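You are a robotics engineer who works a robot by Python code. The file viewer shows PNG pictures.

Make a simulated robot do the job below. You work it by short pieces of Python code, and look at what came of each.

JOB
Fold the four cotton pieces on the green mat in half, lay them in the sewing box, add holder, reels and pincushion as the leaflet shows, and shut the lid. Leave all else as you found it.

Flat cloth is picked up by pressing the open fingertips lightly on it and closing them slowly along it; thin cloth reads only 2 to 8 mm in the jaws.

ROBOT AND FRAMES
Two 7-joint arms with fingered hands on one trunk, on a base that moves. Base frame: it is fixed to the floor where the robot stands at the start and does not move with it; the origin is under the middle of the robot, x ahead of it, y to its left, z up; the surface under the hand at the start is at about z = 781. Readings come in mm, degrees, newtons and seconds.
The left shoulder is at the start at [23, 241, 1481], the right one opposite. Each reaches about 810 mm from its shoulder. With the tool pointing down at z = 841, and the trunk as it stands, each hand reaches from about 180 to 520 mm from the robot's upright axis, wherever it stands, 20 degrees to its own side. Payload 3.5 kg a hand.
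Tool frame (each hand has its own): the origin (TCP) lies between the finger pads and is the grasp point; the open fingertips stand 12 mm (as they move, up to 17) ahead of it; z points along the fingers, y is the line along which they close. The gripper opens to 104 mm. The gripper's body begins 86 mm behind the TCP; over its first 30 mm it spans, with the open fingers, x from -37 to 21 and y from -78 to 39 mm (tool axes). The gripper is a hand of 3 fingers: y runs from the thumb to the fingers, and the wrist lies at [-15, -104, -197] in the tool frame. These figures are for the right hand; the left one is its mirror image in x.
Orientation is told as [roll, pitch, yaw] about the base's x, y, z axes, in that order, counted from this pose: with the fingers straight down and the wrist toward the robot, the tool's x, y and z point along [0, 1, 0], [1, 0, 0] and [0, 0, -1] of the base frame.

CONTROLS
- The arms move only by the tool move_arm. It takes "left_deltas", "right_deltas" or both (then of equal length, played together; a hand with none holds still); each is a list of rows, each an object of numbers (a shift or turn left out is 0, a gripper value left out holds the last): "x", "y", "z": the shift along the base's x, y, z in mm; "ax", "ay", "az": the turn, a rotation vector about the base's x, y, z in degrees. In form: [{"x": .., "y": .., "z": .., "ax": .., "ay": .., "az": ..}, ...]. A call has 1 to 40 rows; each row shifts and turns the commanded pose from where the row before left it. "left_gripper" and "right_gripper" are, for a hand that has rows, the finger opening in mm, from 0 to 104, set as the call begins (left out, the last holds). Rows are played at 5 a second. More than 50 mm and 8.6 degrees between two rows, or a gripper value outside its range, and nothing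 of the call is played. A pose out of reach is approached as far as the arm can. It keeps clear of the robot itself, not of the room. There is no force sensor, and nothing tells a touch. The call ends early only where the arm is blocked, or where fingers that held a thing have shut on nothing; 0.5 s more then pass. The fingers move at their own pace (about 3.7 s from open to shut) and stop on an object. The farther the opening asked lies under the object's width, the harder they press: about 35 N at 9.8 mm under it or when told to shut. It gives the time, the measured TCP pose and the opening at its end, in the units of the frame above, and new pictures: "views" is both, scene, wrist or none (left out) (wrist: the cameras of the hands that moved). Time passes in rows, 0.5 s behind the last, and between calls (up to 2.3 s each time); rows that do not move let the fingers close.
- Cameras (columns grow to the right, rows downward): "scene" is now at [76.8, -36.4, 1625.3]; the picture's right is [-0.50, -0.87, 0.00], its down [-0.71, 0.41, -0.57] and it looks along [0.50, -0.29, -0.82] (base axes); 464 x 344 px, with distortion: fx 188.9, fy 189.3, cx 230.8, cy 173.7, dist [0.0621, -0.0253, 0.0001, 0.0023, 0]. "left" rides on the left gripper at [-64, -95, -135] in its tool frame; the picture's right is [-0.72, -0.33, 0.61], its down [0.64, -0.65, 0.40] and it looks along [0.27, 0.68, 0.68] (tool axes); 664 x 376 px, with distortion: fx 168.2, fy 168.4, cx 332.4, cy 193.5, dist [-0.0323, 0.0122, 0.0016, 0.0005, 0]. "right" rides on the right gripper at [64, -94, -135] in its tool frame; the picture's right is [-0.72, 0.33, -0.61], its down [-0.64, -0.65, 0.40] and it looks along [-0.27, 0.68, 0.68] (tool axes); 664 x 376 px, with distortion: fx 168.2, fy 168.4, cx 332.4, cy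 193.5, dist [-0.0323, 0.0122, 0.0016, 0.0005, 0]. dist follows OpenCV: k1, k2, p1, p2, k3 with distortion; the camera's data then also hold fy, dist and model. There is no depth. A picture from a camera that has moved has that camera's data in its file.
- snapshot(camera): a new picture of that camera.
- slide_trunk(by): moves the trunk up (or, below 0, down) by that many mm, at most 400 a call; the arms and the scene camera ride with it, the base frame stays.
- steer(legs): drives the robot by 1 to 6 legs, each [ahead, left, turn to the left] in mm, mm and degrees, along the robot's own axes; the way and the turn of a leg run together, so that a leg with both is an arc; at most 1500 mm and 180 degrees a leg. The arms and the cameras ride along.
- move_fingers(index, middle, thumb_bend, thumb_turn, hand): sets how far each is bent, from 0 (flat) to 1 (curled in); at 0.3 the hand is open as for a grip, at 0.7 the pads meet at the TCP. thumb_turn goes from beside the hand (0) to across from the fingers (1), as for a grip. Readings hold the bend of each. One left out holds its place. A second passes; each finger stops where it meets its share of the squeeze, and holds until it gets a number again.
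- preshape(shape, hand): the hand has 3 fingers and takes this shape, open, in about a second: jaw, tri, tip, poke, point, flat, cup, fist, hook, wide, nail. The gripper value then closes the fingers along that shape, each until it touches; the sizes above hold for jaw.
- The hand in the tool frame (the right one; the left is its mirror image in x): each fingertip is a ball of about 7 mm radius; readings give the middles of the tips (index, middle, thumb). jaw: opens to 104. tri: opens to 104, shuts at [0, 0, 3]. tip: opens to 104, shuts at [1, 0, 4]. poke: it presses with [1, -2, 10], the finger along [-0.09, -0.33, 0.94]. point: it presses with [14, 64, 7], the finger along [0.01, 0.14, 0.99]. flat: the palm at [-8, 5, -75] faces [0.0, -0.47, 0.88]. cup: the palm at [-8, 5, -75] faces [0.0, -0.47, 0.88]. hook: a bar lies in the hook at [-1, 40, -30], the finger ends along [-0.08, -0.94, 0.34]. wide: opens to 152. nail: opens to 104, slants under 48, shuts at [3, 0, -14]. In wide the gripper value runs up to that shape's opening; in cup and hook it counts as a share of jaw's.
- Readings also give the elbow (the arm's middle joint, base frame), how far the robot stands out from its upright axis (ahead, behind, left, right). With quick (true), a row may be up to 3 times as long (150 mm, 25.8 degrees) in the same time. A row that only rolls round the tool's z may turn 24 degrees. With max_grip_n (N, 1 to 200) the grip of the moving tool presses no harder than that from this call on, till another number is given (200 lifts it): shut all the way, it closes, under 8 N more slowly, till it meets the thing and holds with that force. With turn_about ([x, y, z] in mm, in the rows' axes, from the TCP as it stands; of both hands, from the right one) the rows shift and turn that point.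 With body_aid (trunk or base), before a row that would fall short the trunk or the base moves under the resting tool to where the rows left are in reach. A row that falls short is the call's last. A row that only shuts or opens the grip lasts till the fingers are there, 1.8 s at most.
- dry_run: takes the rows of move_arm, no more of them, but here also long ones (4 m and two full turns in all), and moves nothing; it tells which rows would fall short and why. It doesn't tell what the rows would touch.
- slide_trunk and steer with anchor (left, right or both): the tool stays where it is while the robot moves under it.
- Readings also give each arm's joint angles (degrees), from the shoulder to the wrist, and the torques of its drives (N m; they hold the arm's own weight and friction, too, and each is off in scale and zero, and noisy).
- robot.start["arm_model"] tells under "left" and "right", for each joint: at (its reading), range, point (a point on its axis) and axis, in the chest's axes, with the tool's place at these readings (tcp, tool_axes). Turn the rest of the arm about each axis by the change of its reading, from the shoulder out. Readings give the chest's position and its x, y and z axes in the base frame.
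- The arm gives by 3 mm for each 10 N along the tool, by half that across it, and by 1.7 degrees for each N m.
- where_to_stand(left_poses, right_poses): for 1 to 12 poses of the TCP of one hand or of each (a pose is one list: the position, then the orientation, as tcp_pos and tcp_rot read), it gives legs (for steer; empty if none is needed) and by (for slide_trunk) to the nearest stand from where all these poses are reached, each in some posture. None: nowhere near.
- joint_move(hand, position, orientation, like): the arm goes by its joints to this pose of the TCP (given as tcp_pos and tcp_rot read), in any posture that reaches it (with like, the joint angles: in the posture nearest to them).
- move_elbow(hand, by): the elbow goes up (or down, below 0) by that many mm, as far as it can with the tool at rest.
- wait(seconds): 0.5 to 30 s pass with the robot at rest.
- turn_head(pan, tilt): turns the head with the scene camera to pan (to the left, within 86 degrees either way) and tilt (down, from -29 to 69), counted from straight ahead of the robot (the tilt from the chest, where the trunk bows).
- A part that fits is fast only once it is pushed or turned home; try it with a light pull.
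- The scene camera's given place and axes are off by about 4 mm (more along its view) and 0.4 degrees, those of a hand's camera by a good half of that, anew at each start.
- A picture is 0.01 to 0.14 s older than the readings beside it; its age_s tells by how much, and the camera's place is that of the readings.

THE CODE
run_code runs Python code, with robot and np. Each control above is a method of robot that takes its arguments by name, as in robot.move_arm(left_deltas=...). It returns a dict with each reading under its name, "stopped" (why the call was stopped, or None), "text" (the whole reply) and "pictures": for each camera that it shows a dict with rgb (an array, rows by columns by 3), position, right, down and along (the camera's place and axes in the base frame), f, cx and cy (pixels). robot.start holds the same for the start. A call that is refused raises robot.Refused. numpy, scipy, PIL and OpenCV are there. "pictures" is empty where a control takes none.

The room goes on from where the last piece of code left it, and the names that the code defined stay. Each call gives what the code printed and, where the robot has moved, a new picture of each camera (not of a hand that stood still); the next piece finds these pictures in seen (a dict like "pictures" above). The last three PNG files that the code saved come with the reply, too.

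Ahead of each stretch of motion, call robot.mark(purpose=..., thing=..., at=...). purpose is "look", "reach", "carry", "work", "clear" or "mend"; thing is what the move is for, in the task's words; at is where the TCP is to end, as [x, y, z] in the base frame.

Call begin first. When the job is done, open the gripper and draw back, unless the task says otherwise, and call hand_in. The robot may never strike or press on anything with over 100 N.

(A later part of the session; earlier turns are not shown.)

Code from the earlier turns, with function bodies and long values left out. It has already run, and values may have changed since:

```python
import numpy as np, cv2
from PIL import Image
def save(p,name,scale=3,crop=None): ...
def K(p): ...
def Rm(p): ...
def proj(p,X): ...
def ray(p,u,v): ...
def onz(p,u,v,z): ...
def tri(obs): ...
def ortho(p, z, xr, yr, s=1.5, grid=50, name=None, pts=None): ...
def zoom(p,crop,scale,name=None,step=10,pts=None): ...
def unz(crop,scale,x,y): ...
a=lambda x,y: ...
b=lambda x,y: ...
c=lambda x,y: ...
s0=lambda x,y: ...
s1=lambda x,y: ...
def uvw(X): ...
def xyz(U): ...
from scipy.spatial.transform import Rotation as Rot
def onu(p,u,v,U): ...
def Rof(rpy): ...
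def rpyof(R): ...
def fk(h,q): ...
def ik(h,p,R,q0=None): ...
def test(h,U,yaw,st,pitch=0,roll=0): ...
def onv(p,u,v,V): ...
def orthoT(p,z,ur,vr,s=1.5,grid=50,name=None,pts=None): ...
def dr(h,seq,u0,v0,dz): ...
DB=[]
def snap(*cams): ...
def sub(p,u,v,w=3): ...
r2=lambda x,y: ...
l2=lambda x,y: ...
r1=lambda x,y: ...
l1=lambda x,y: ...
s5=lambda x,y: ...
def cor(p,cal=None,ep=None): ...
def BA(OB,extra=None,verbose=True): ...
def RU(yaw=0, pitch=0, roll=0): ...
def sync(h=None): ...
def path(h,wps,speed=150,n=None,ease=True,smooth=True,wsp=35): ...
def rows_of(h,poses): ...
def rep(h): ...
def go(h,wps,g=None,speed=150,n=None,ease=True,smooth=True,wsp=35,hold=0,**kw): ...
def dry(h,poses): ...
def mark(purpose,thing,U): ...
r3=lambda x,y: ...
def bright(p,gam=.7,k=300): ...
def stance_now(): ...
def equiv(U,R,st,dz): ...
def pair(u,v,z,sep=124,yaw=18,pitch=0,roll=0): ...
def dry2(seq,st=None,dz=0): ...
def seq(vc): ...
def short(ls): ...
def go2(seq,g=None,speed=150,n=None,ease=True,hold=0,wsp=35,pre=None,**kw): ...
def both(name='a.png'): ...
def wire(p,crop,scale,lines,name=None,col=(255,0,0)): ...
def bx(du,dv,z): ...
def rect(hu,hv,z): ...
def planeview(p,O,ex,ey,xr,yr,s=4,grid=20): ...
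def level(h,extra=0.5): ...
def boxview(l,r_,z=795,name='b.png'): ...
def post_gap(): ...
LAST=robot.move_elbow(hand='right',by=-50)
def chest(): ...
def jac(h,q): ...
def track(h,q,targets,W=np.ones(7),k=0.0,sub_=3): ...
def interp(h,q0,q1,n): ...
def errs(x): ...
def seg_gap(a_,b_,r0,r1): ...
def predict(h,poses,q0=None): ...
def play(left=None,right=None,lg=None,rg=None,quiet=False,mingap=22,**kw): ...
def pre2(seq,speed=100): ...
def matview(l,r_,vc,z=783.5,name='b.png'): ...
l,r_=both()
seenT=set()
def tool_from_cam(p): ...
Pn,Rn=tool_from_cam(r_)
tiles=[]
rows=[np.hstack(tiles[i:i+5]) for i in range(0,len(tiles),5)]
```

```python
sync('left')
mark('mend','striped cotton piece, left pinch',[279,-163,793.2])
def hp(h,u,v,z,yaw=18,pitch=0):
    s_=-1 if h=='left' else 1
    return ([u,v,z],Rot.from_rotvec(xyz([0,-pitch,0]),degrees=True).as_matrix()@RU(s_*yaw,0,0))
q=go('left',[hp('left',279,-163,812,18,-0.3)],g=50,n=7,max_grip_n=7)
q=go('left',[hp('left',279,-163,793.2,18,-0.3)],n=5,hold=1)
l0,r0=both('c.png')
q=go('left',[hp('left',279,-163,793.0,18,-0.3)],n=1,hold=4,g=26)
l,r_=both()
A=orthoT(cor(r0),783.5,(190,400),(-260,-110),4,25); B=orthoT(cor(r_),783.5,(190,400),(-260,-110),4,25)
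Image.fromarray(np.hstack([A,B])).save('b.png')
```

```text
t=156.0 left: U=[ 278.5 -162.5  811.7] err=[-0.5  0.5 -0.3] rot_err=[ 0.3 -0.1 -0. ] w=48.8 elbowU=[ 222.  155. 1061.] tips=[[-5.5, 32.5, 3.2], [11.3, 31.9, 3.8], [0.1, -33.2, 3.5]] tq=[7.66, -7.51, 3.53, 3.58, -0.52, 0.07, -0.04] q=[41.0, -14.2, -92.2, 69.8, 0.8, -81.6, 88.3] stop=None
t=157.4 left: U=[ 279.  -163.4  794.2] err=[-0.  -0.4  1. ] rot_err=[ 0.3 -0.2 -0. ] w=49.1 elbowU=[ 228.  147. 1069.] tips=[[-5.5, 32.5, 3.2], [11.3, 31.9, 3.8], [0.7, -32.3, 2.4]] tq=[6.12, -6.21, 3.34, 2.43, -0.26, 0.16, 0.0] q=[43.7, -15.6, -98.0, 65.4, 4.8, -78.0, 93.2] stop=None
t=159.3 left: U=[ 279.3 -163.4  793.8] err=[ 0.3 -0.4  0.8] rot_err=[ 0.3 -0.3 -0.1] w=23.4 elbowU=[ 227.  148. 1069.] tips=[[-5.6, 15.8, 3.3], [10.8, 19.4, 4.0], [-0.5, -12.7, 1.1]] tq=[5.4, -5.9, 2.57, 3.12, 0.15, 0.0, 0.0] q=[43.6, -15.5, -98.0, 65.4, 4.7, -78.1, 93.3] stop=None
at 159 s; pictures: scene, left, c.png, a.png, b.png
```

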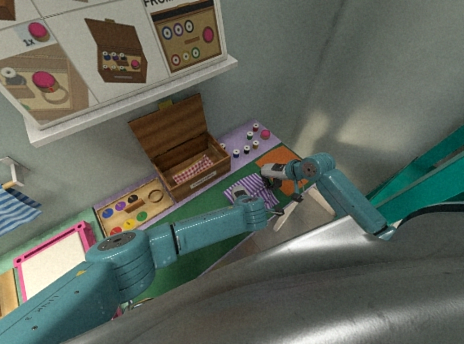

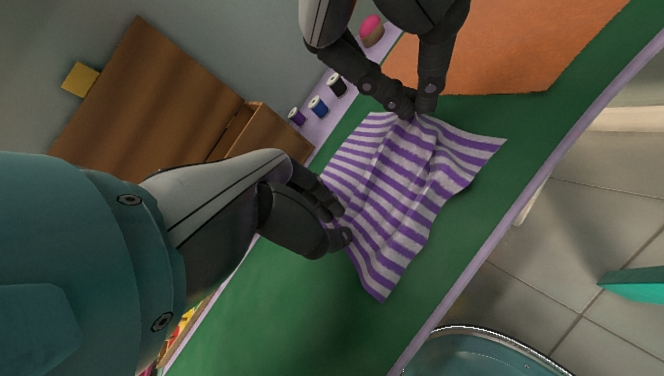

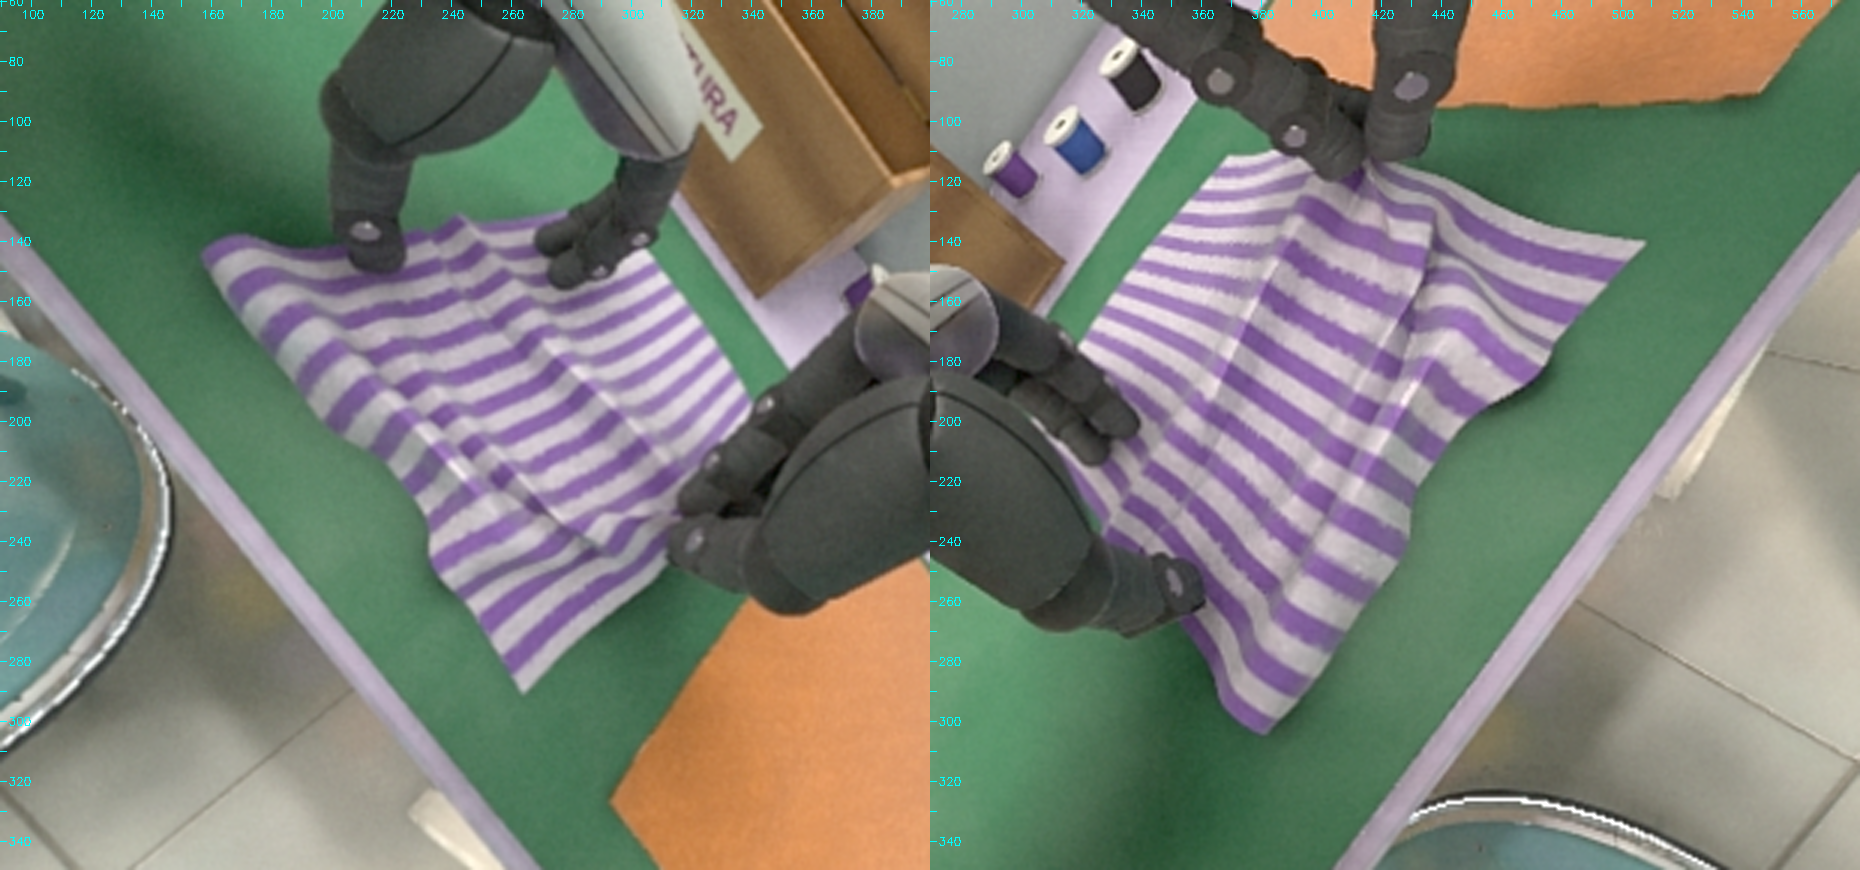

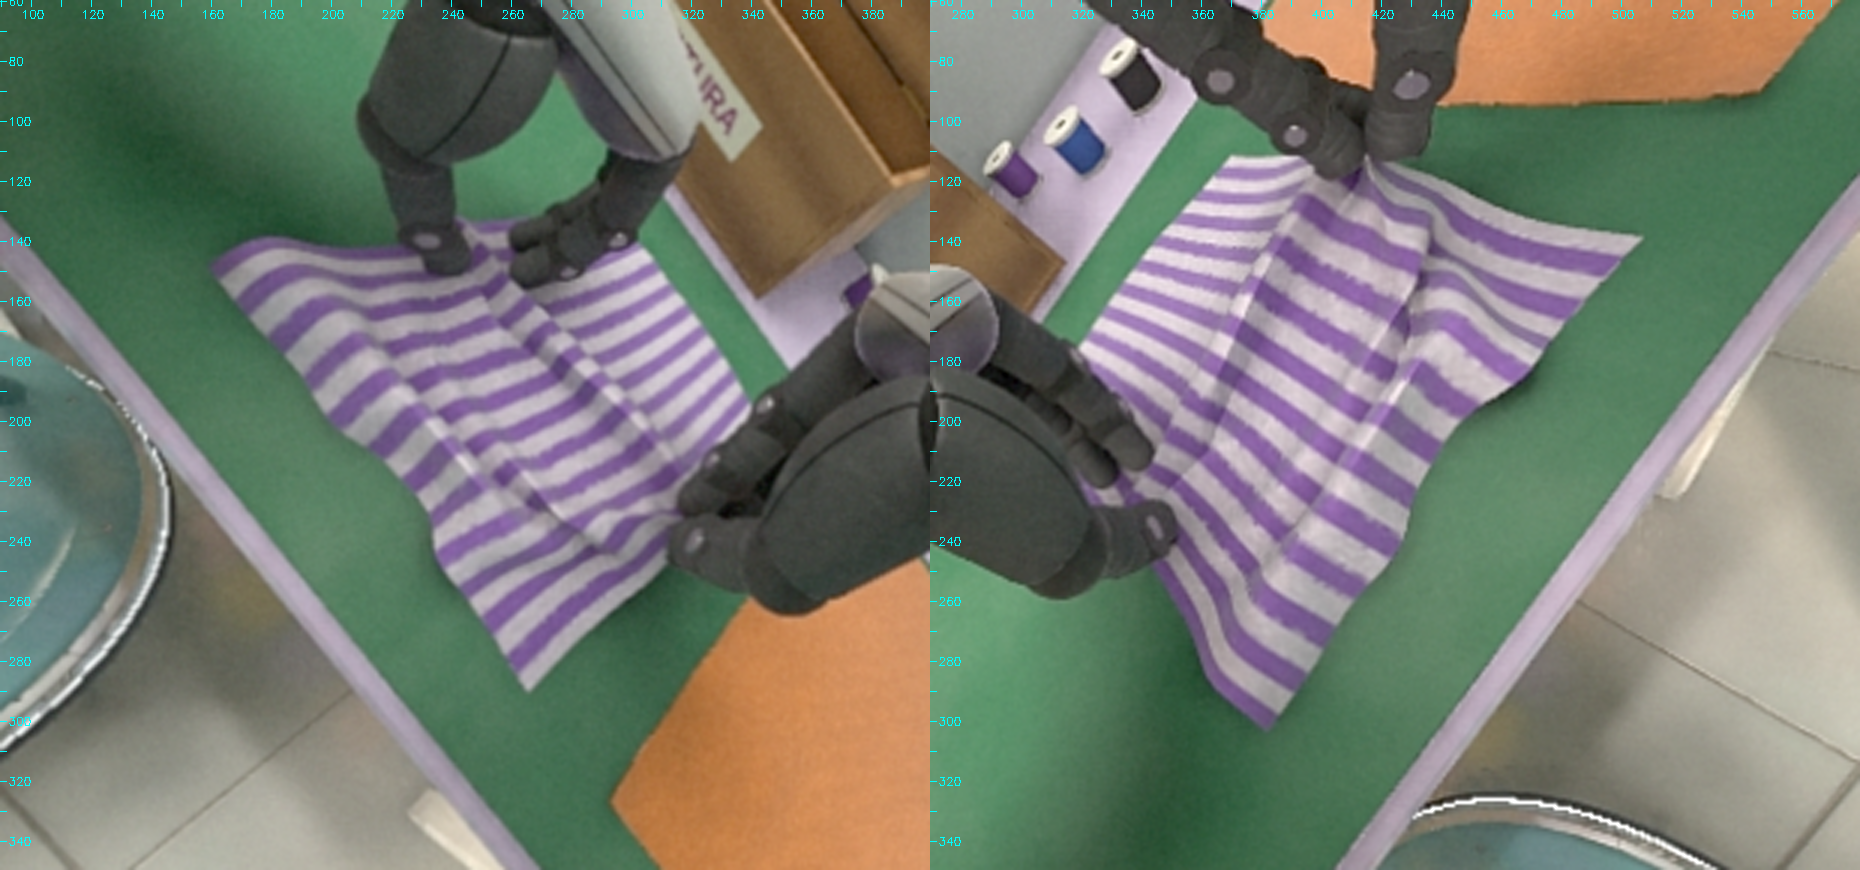

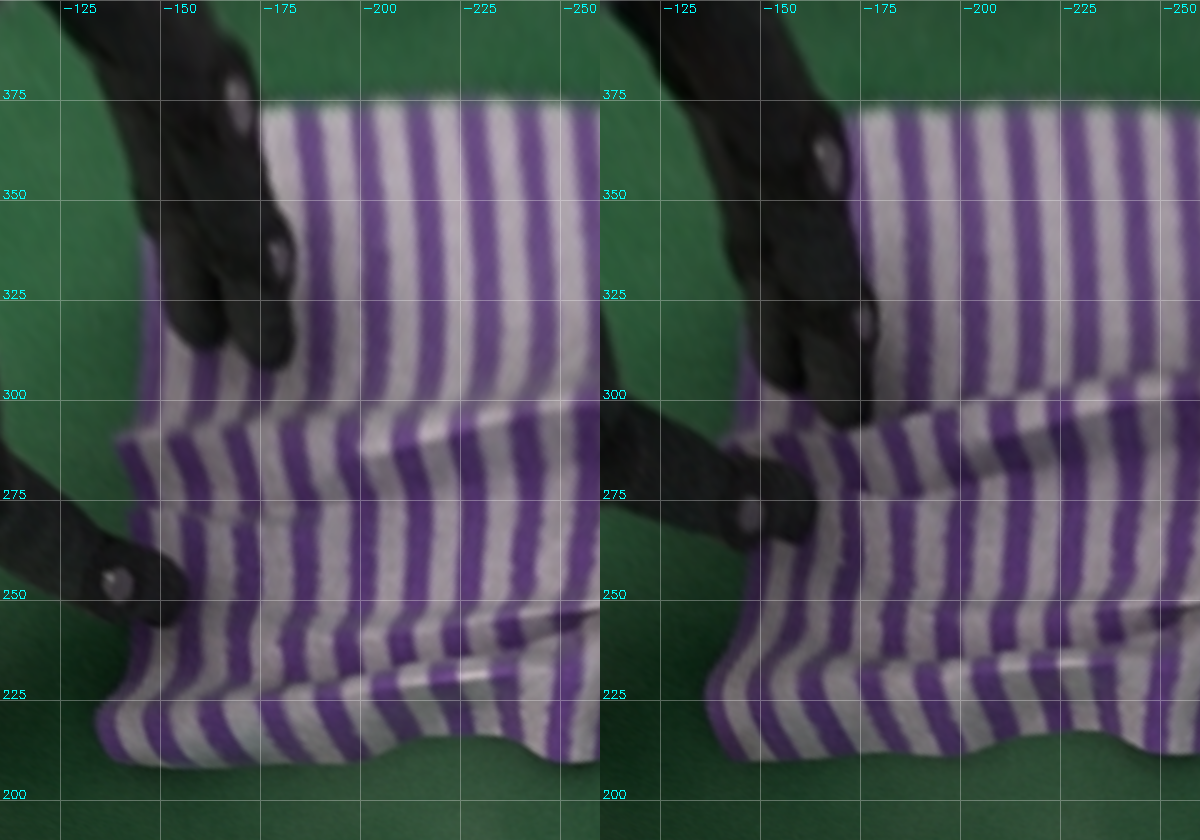

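```python
q=go('left',[hp('left',279,-163,792.9,18,-0.3)],n=1,hold=6,g=0,max_grip_n=7)
q=go('left',[hp('left',279,-163,822,18,-0.3)],n=5)
l,r_=both(); matview(l,r_,-226)
```

```text
t=161.2 left: U=[ 279.1 -163.1  793.4] err=[ 0.1 -0.1  0.5] rot_err=[ 0.3 -0.2 -0. ] w=13.4 elbowU=[ 227.  148. 1069.] tips=[[-5.7, 9.8, 2.0], [11.1, 12.7, 3.1], [-1.6, -6.2, 0.3]] tq=[6.1, -6.38, 2.81, 3.2, 0.03, -0.02, 0.01] q=[43.6, -15.5, -98.0, 65.4, 4.7, -78.0, 93.2] stop=None
t=162.6 left: U=[ 278.6 -162.8  821.9] err=[-0.4  0.2 -0.1] rot_err=[ 0.3 -0.1 -0. ] w=8.1 elbowU=[ 232.  155. 1066.] tips=[[-6.1, 8.5, 2.5], [10.4, 9.1, 3.3], [-1.6, -3.0, 0.9]] tq=[7.58, -6.92, 3.63, 3.12, -0.59, 0.04, 0.06] q=[43.2, -13.9, -93.3, 72.2, 3.2, -83.5, 89.4] stop=None
at 163 s; pictures: scene, left, a.png, b.png
```

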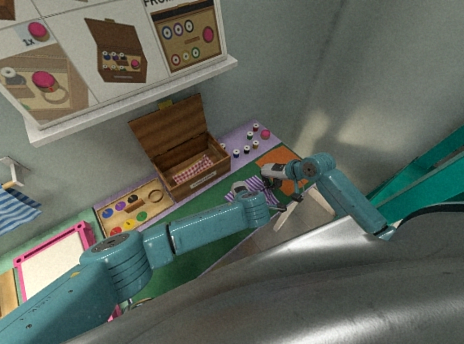

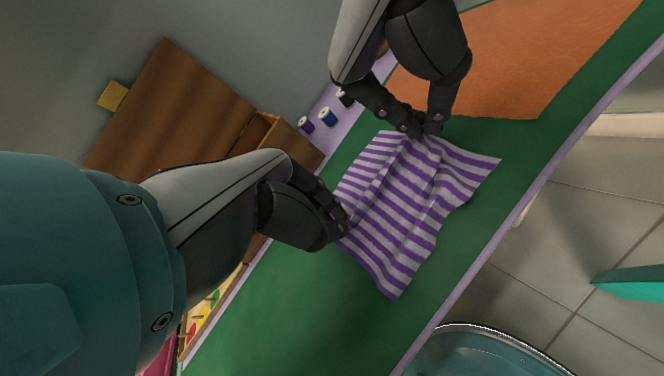

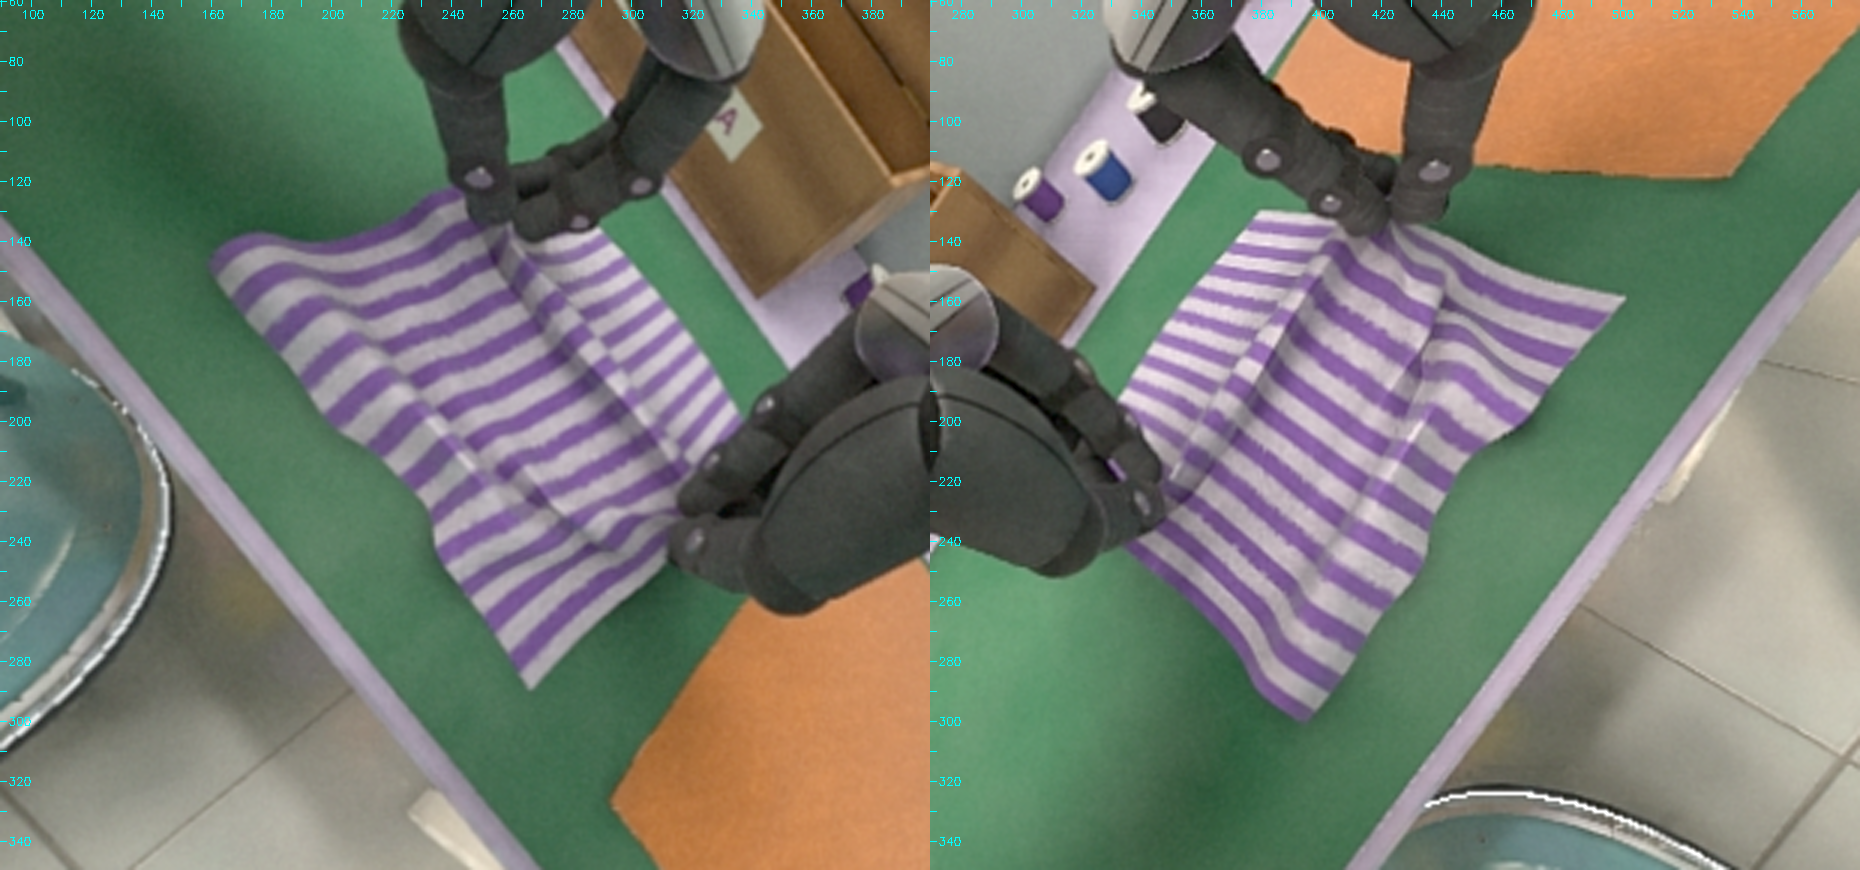

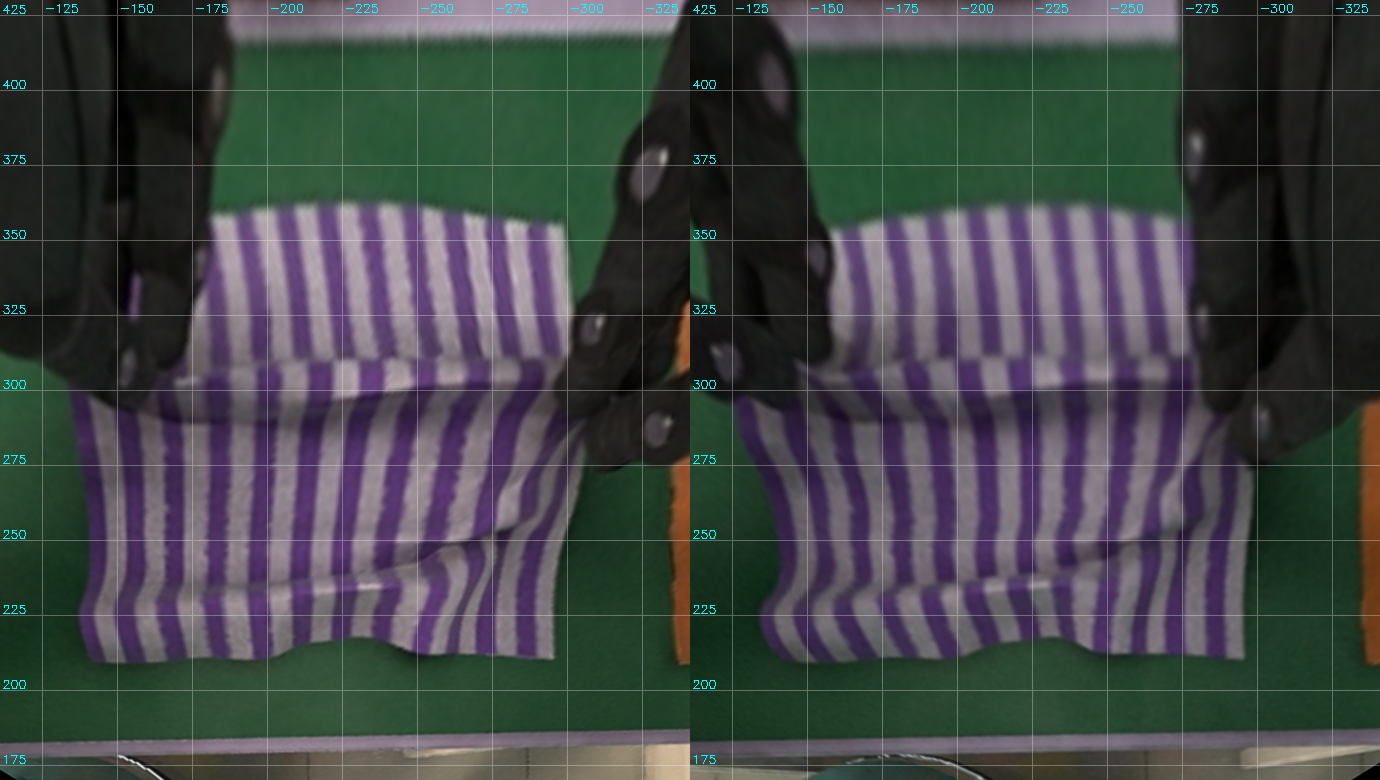

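```python
sync('right')
mark('mend','striped cotton piece, right pinch on the middle line',[280,-285,793.2])
q=go('right',[hp('right',280,-285,820,18,-0.3)],g=48,n=3,hold=4,max_grip_n=7)
l,r_=both(); matview(l,r_,-226)
```

```text
post gap 57
t=164.1 right: U=[ 280.5 -285.4  820.7] err=[ 0.5 -0.4  0.7] rot_err=[-0.2  0.   0. ] w=45.9 elbowU=[ -90. -287. 1014.] tips=[[6.5, 30.9, 4.0], [-10.5, 30.0, 4.1], [0.6, -31.6, 3.2]] tq=[3.54, 3.7, 2.86, 4.76, 0.3, 0.49, 0.04] q=[-7.9, 24.4, 1.1, 109.4, 40.3, -63.1, -27.7] stop=None
at 164 s; pictures: scene, right, a.png, b.png
```

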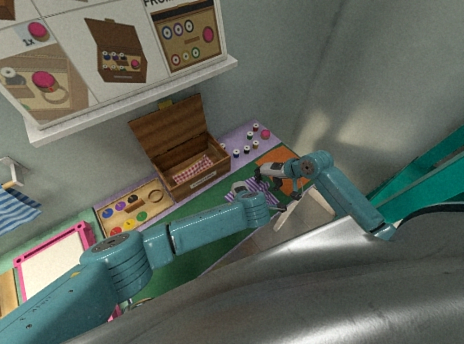

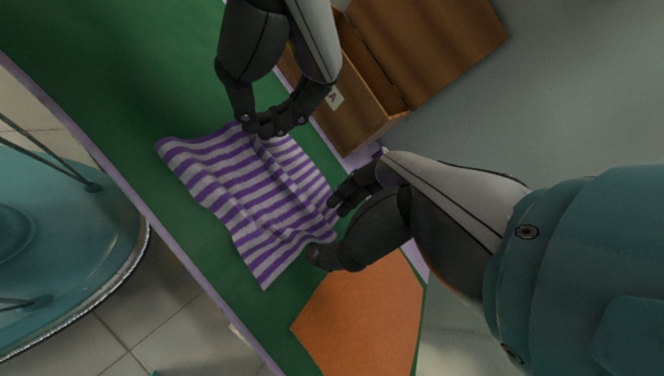

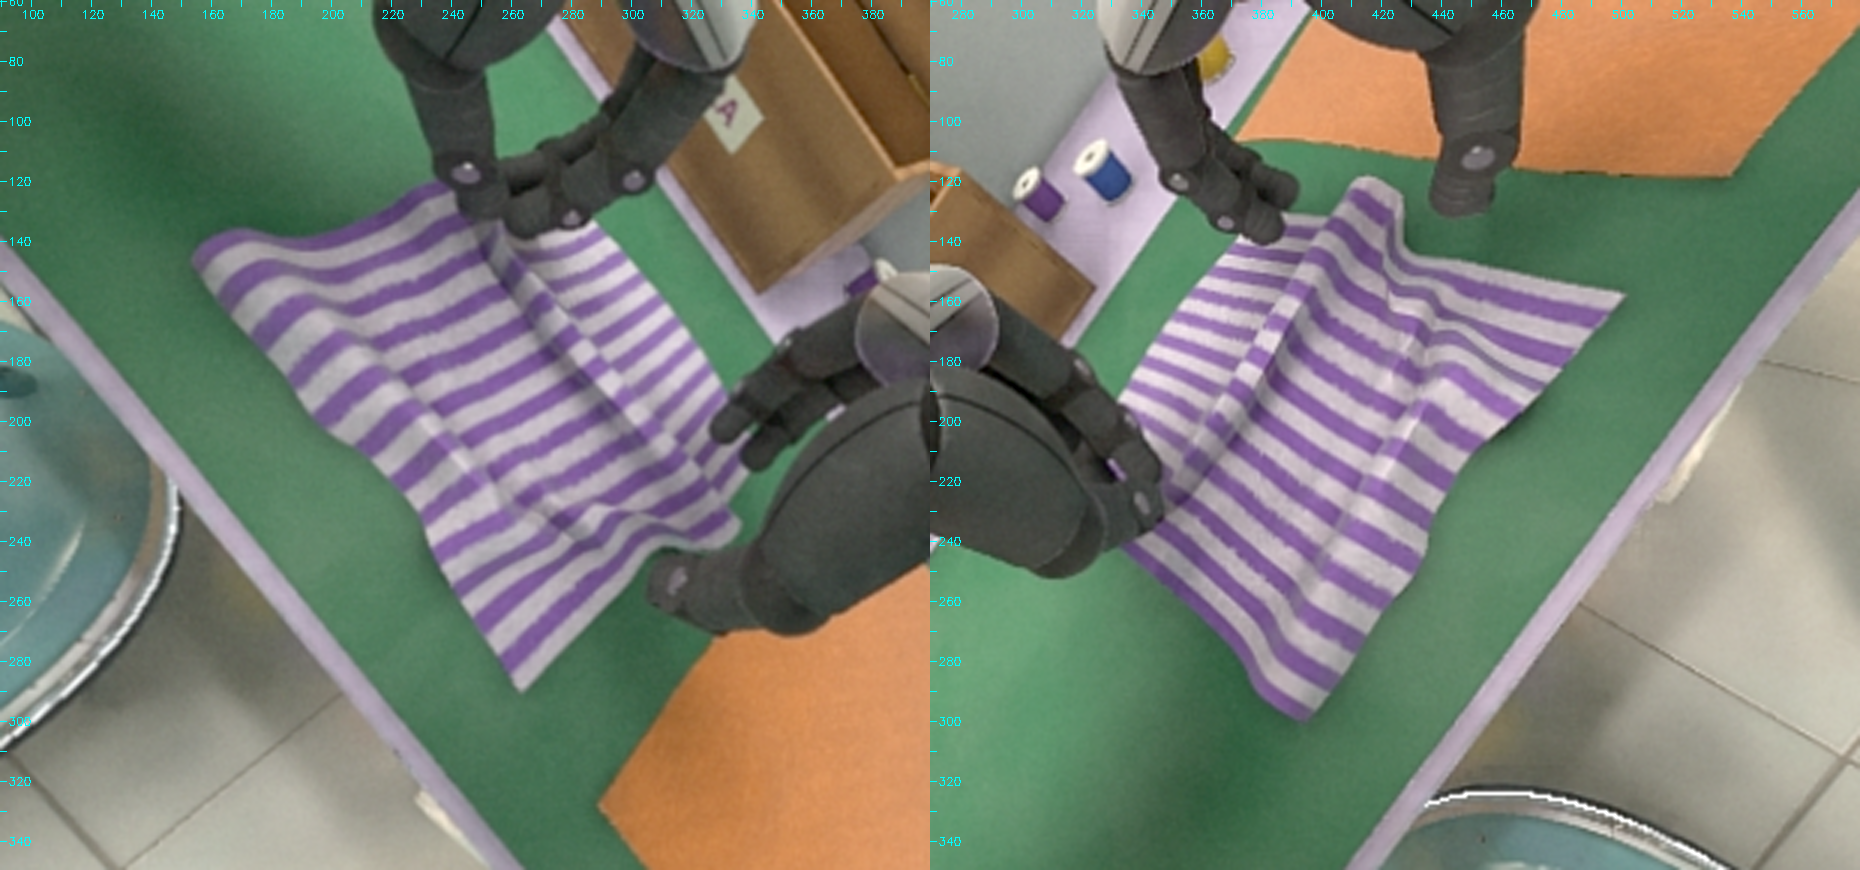

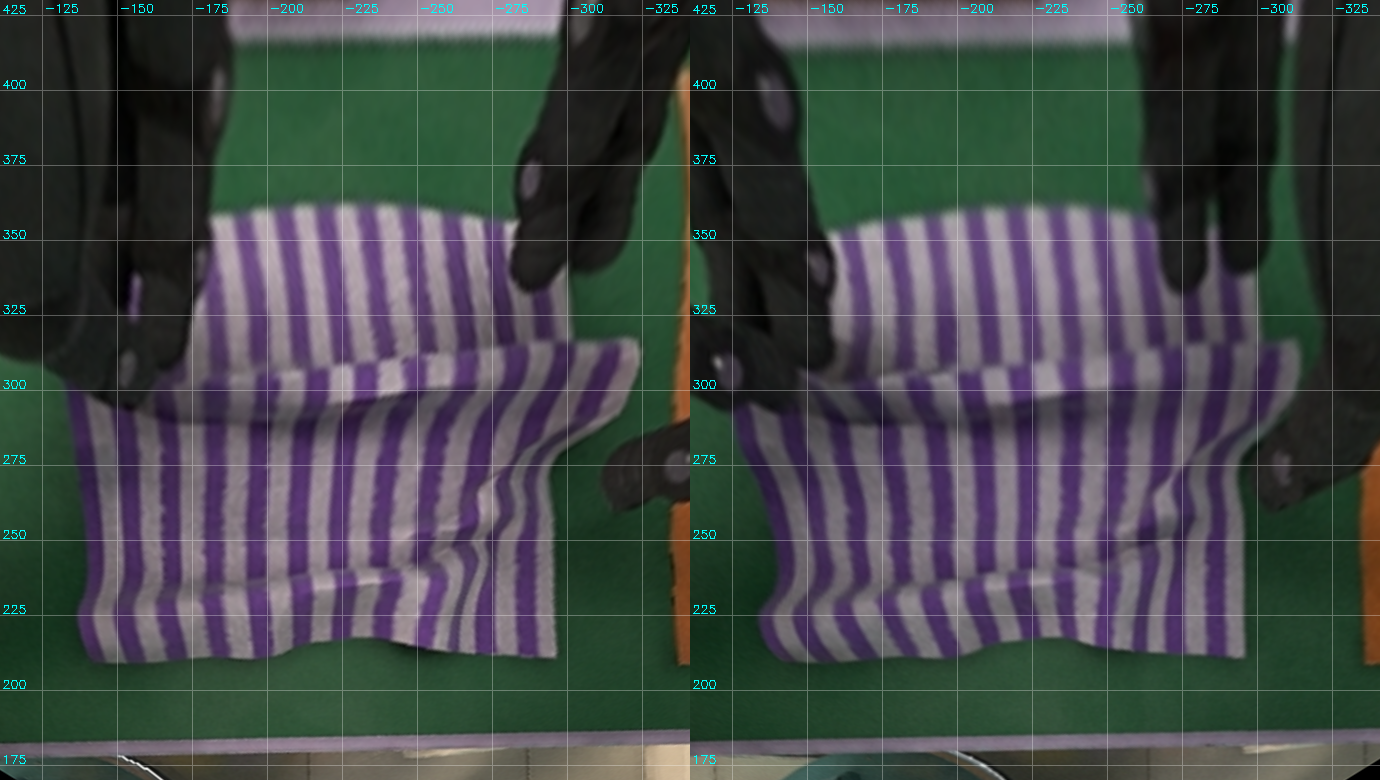

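```python
X,e=tri([(cor(l),415,119),(cor(r_),335.5,233)]); print(uvw(X),e)
X2,e=tri([(cor(l),406,129),(cor(r_),326,224)]); print(uvw(X2),e)
for nm,p,uv in (('near foot',l,(428,143)),('NR',l,(501,158)),('far foot',r_,(329,226))): print(nm,uvw(onz(cor(p),*uv,783.5)))
```

```text
[ 287.93831709 -300.19387943  815.11824428] [array([-0.9, -0.6]), array([-0.9,  0.6])]
[ 287.44667549 -286.17408213  814.84209431] [array([0.7, 0.4]), array([ 0.6, -0.5])]
near foot [ 276.34428671 -294.66596579  783.5       ]
NR [ 210.73621915 -296.08027535  783.5       ]
far foot [ 313.8593439  -297.78708004  783.5       ]
at 164 s; pictures: none, as the robot has not moved
```

```python
q=go('right',[hp('right',286,-283,805,18,0)],n=4,hold=9,g=0,max_grip_n=7)
l,r_=both()
```

```text
post gap 57
t=166.8 right: U=[ 286.3 -283.8  804.9] err=[ 0.3 -0.8 -0.1] rot_err=[-0.1 -0.3 -0. ] w=0.0 elbowU=[ -86. -283. 1012.] tips=[[7.4, 1.8, 4.9], [-11.2, 0.3, 5.5], [0.3, -10.9, 3.8]] tq=[3.85, 4.17, 3.1, 4.53, 0.14, 0.47, 0.0] q=[-7.2, 23.4, -0.1, 105.8, 40.3, -59.9, -29.6] stop=None
at 167 s; pictures: scene, right, a.png
```

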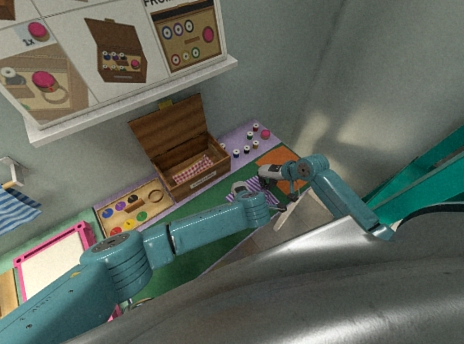

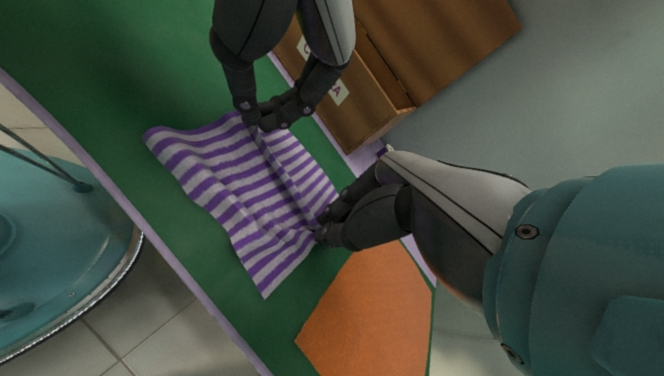

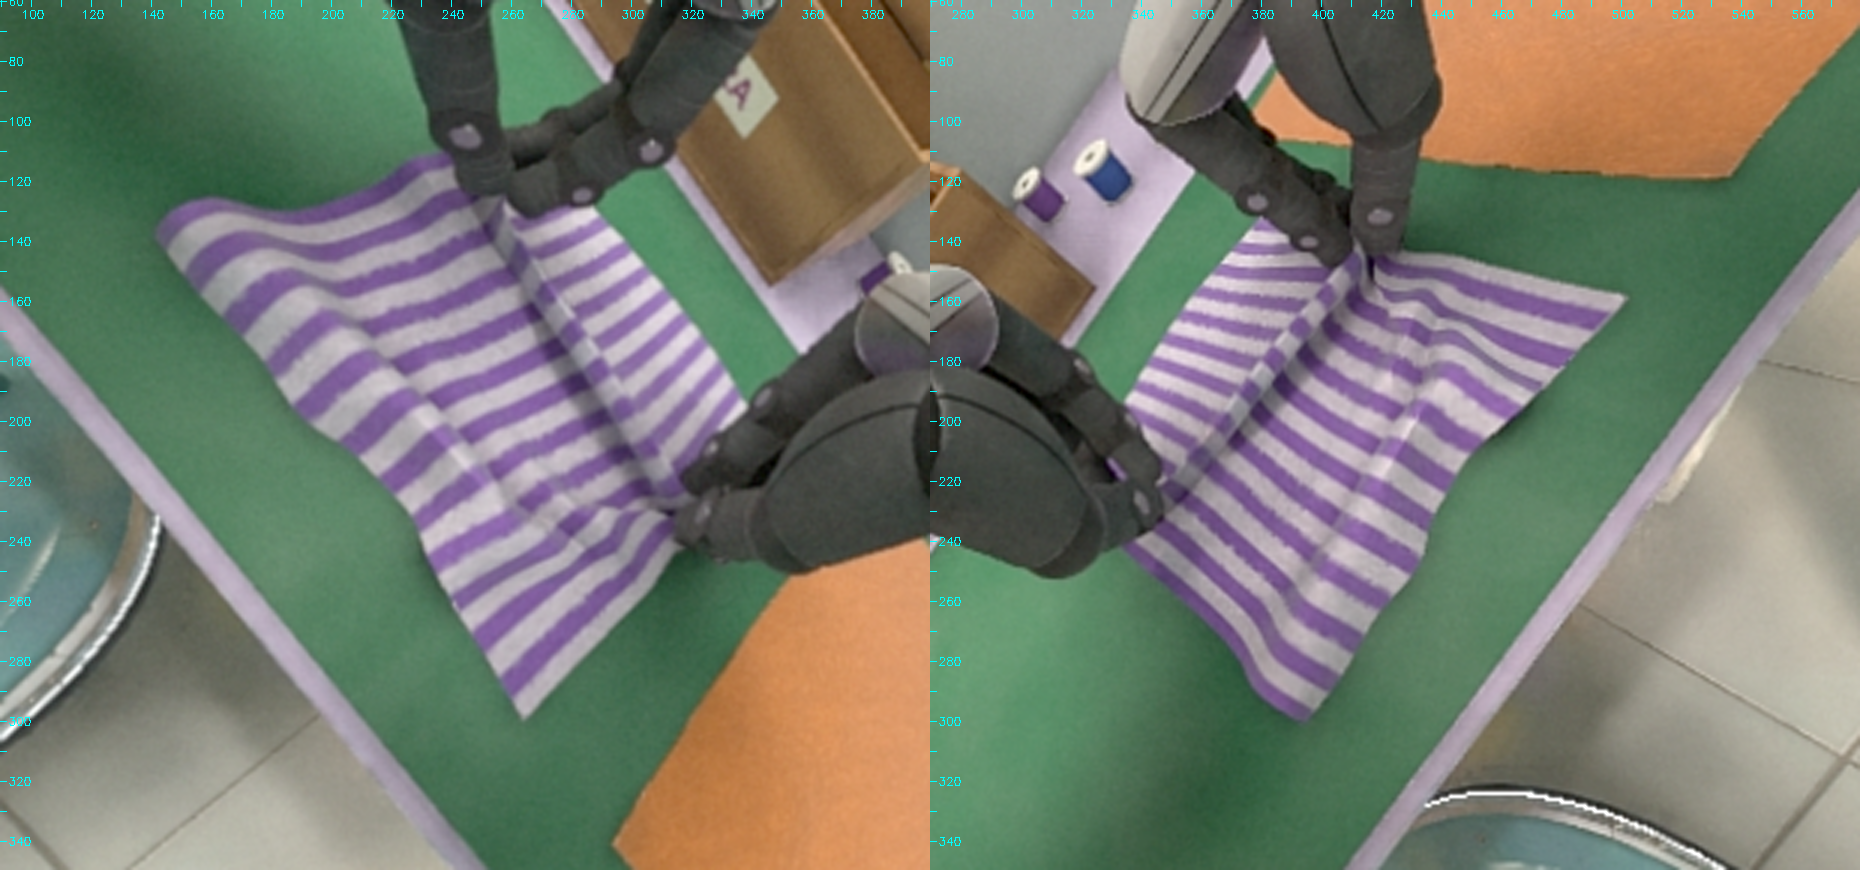

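```python
mark('work','fold striped cotton piece',[283,-222,900])
def pair2(u,vc,z,sep=121,pitch=0,duL=-3,duR=3,dzL=0,dzR=0,yaw=18):
    return hp('left',u+duL,vc+sep/2,z+dzL,yaw,pitch),hp('right',u+duR,vc-sep/2,z+dzR,yaw,pitch)
q=go2([pair2(283,-223,845,121),pair2(283,-222,900,122)],speed=90)
l,r_=both(); s=snap('scene'); zoom(s,(190,130,320,240),7,'b.png');
```

```text
post gap 41
t=168.9 left: U=[ 279.9 -160.4  899.6] err=[-0.1  0.6 -0.4] rot_err=[ 0.  -0.2  0. ] w=0.0 elbowU=[ 251.  157. 1080.] tips=[[-5.6, 5.2, 3.5], [11.5, 3.3, 4.2], [-0.2, -5.8, 3.6]] tq=[7.74, -6.65, 4.07, 3.3, -0.6, 0.13, 0.05] q=[47.2, -12.5, -87.9, 86.1, 5.7, -96.2, 85.3] stop=stopped in row 7 (left hand): the held thing left the tool; the commanded pose is now the measured one
t=168.9 right: U=[ 286.2 -283.4  900.4] err=[ 0.2 -0.4  0.4] rot_err=[-0.1 -0.3 -0. ] w=0.0 elbowU=[ -78. -307. 1021.] tips=[[7.4, 1.8, 4.9], [-11.2, 0.3, 5.5], [-0.3, -9.8, 4.5]] tq=[4.25, 4.36, 3.02, 4.13, 0.24, 0.56, 0.03] q=[-4.9, 27.4, 4.0, 121.7, 42.0, -75.6, -19.3] stop=stopped in row 7 (left hand): the held thing left the tool; the commanded pose is now the measured one
STOPPED time: 168.9
left_tcp_pos: [314.3, -72.7, 899.6]
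left_tcp_rot: [0.1, -0.2, -1.2]
left_width: 0.0
left_shape: jaw
left_bend: [0.7, 0.71, 0.7, 1.0]
left_fingertips: [[-5.6, 5.2, 3.5], [11.5, 3.3, 4.2], [-0.2, -5.8, 3.6]]
left_joint angles: [47.2, -12.5, -87.9, 86.1, 5.7, -96.2, 85.3]
left_joint torques: [7.74, -6.65, 4.07, 3.3, -0.6, 0.13, 0.05]
left_elbow: [195.0, 223.0, 1080.0]
right_tcp_pos: [355.9, -188.6, 900.4]
right_tcp_rot: [-0.2, -0.3, 34.8]
right_width: 0.0
right_shape: jaw
right_bend: [0.7, 0.71, 0.7, 1.0]
right_fingertips: [[7.4, 1.8, 4.9], [-11.2, 0.3, 5.5], [-0.3, -9.8, 4.5]]
right_joint angles: [-4.9, 27.4, 4.0, 121.7, 42.0, -75.6, -19.3]
right_joint torques: [4.25, 4.36, 3.02, 4.13, 0.24, 0.56, 0.03]
right_elbow: [14.0, -316.0, 1021.0]
left joints allow a turn about the tool's z of: [150.0, -10.0]
right joints allow a turn about the tool's z of: [40.0, -200.0]
trunk travel left (down, up): [-385.0, 369.0]
robot x, y, heading: [-38.6, 66.1, 3.0]
stands out: [430.0, 240.0, 300.0, 450.0]
chest position: [-14.3, 64.3, 1290.5]
chest axes: [[0.996, 0.0551, -0.0698], [-0.0553, 0.9985, 0.0], [0.0697, 0.0038, 0.9976]]
head pan, tilt: [-21.9, 57.9]
stopped in row 7 (left hand): the held thing left the tool; the commanded pose is now the measured one
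at 169 s; pictures: scene, right, left, a.png, b.png
```

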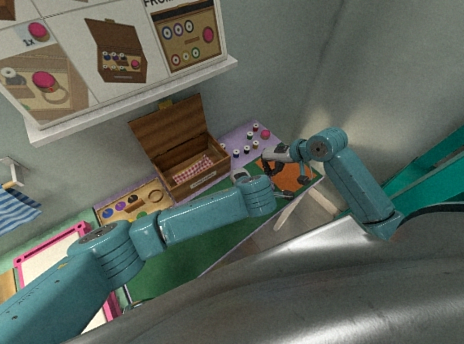

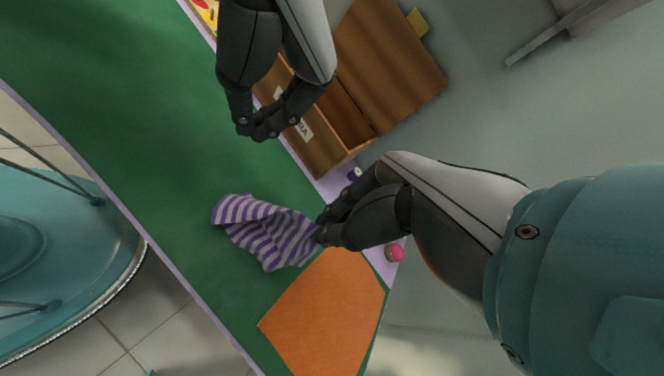

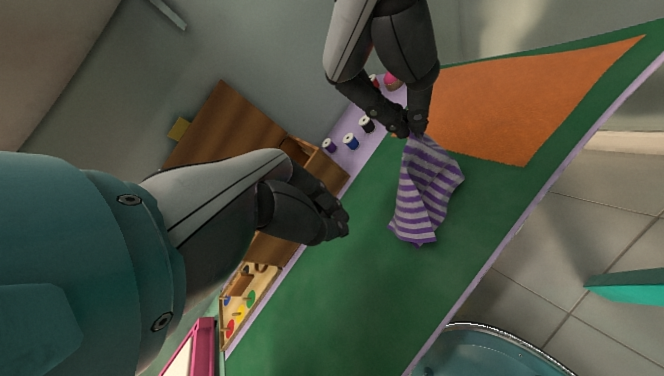

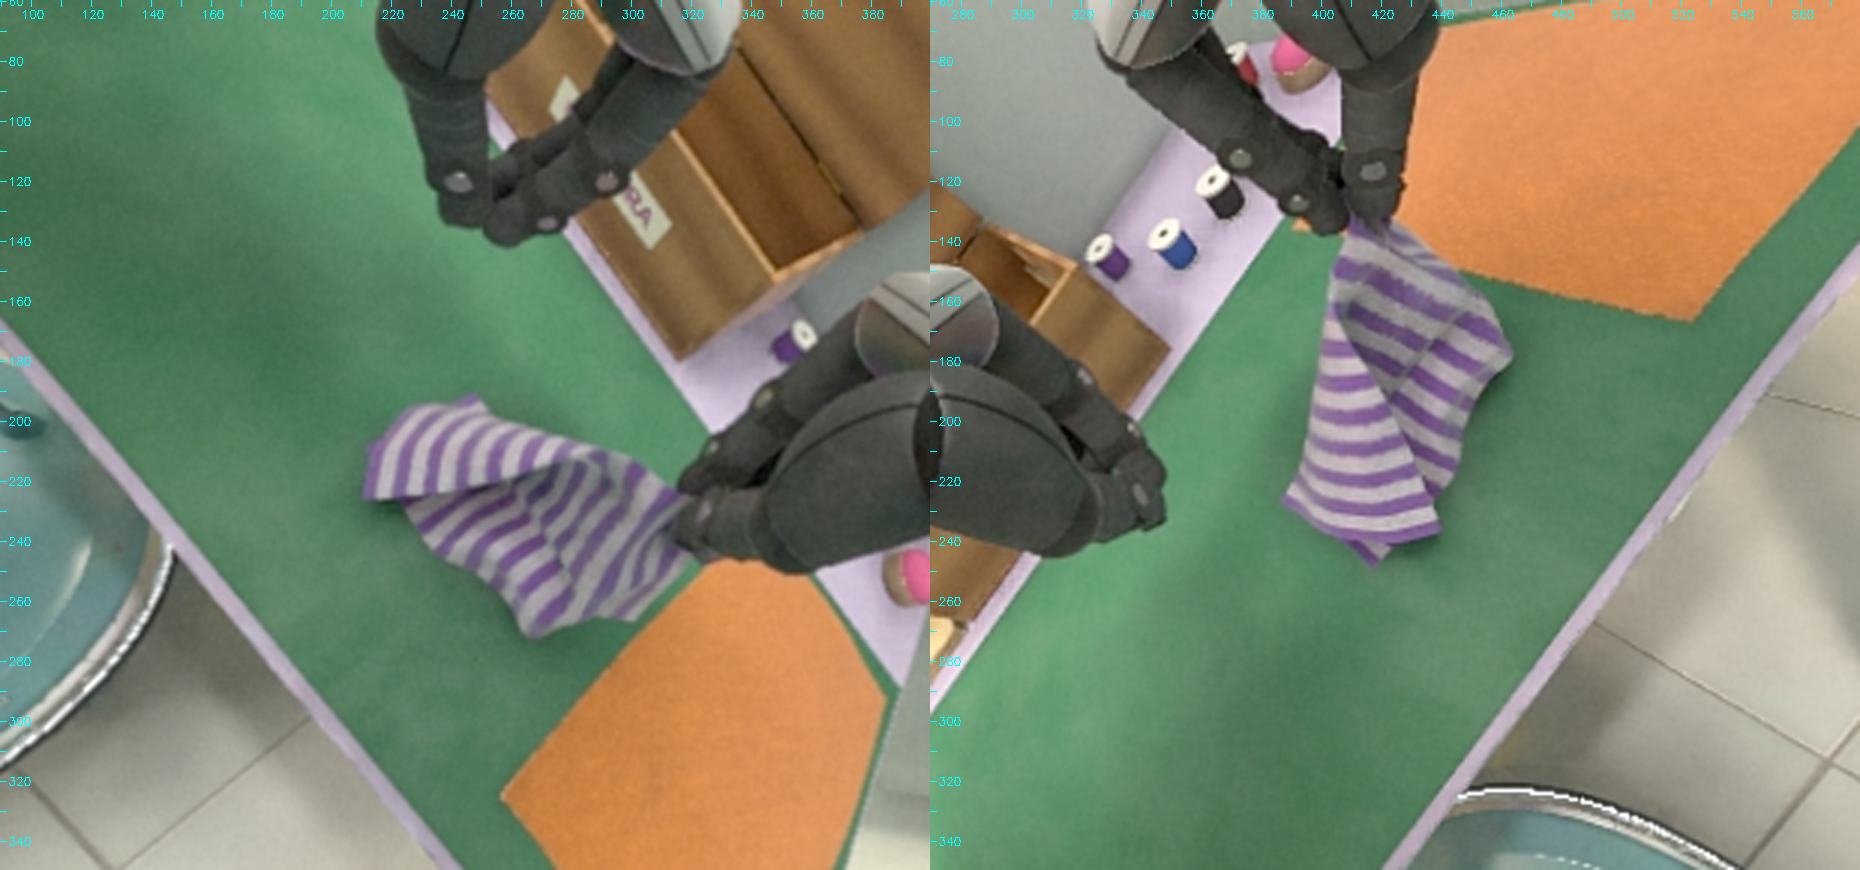

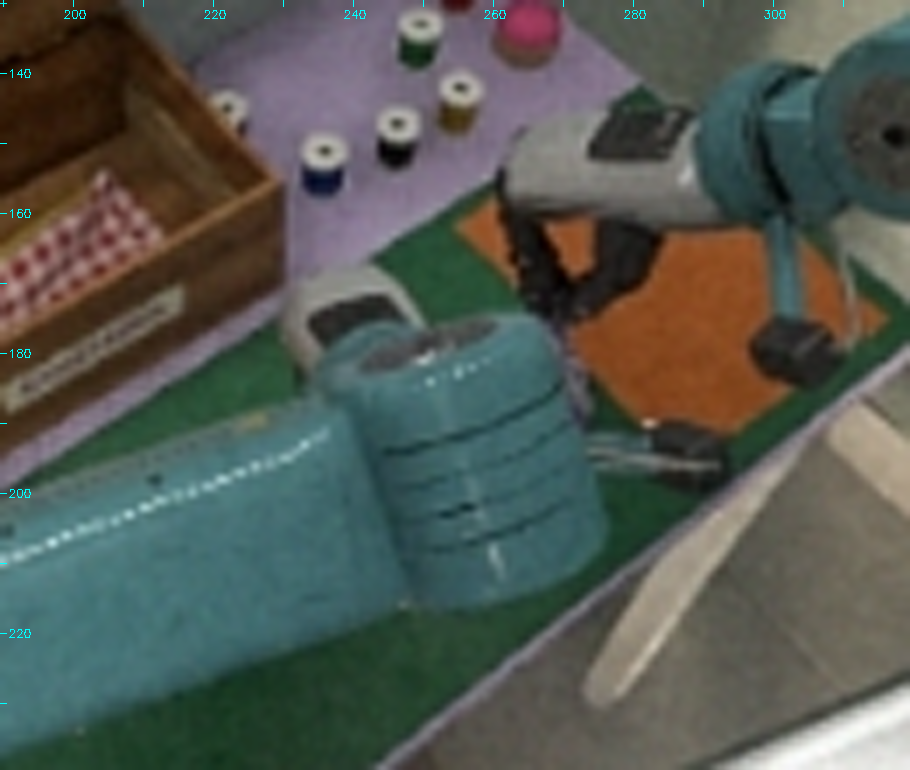

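```python
sync()
zoom(bright(r_),(200,180,335,285),10,'a.png'); zoom(bright(l),(370,120,480,260),9,'b.png');
matview(l,r_,-226,name='c.png')
```

```text
at 169 s; pictures: a.png, b.png, c.png
```

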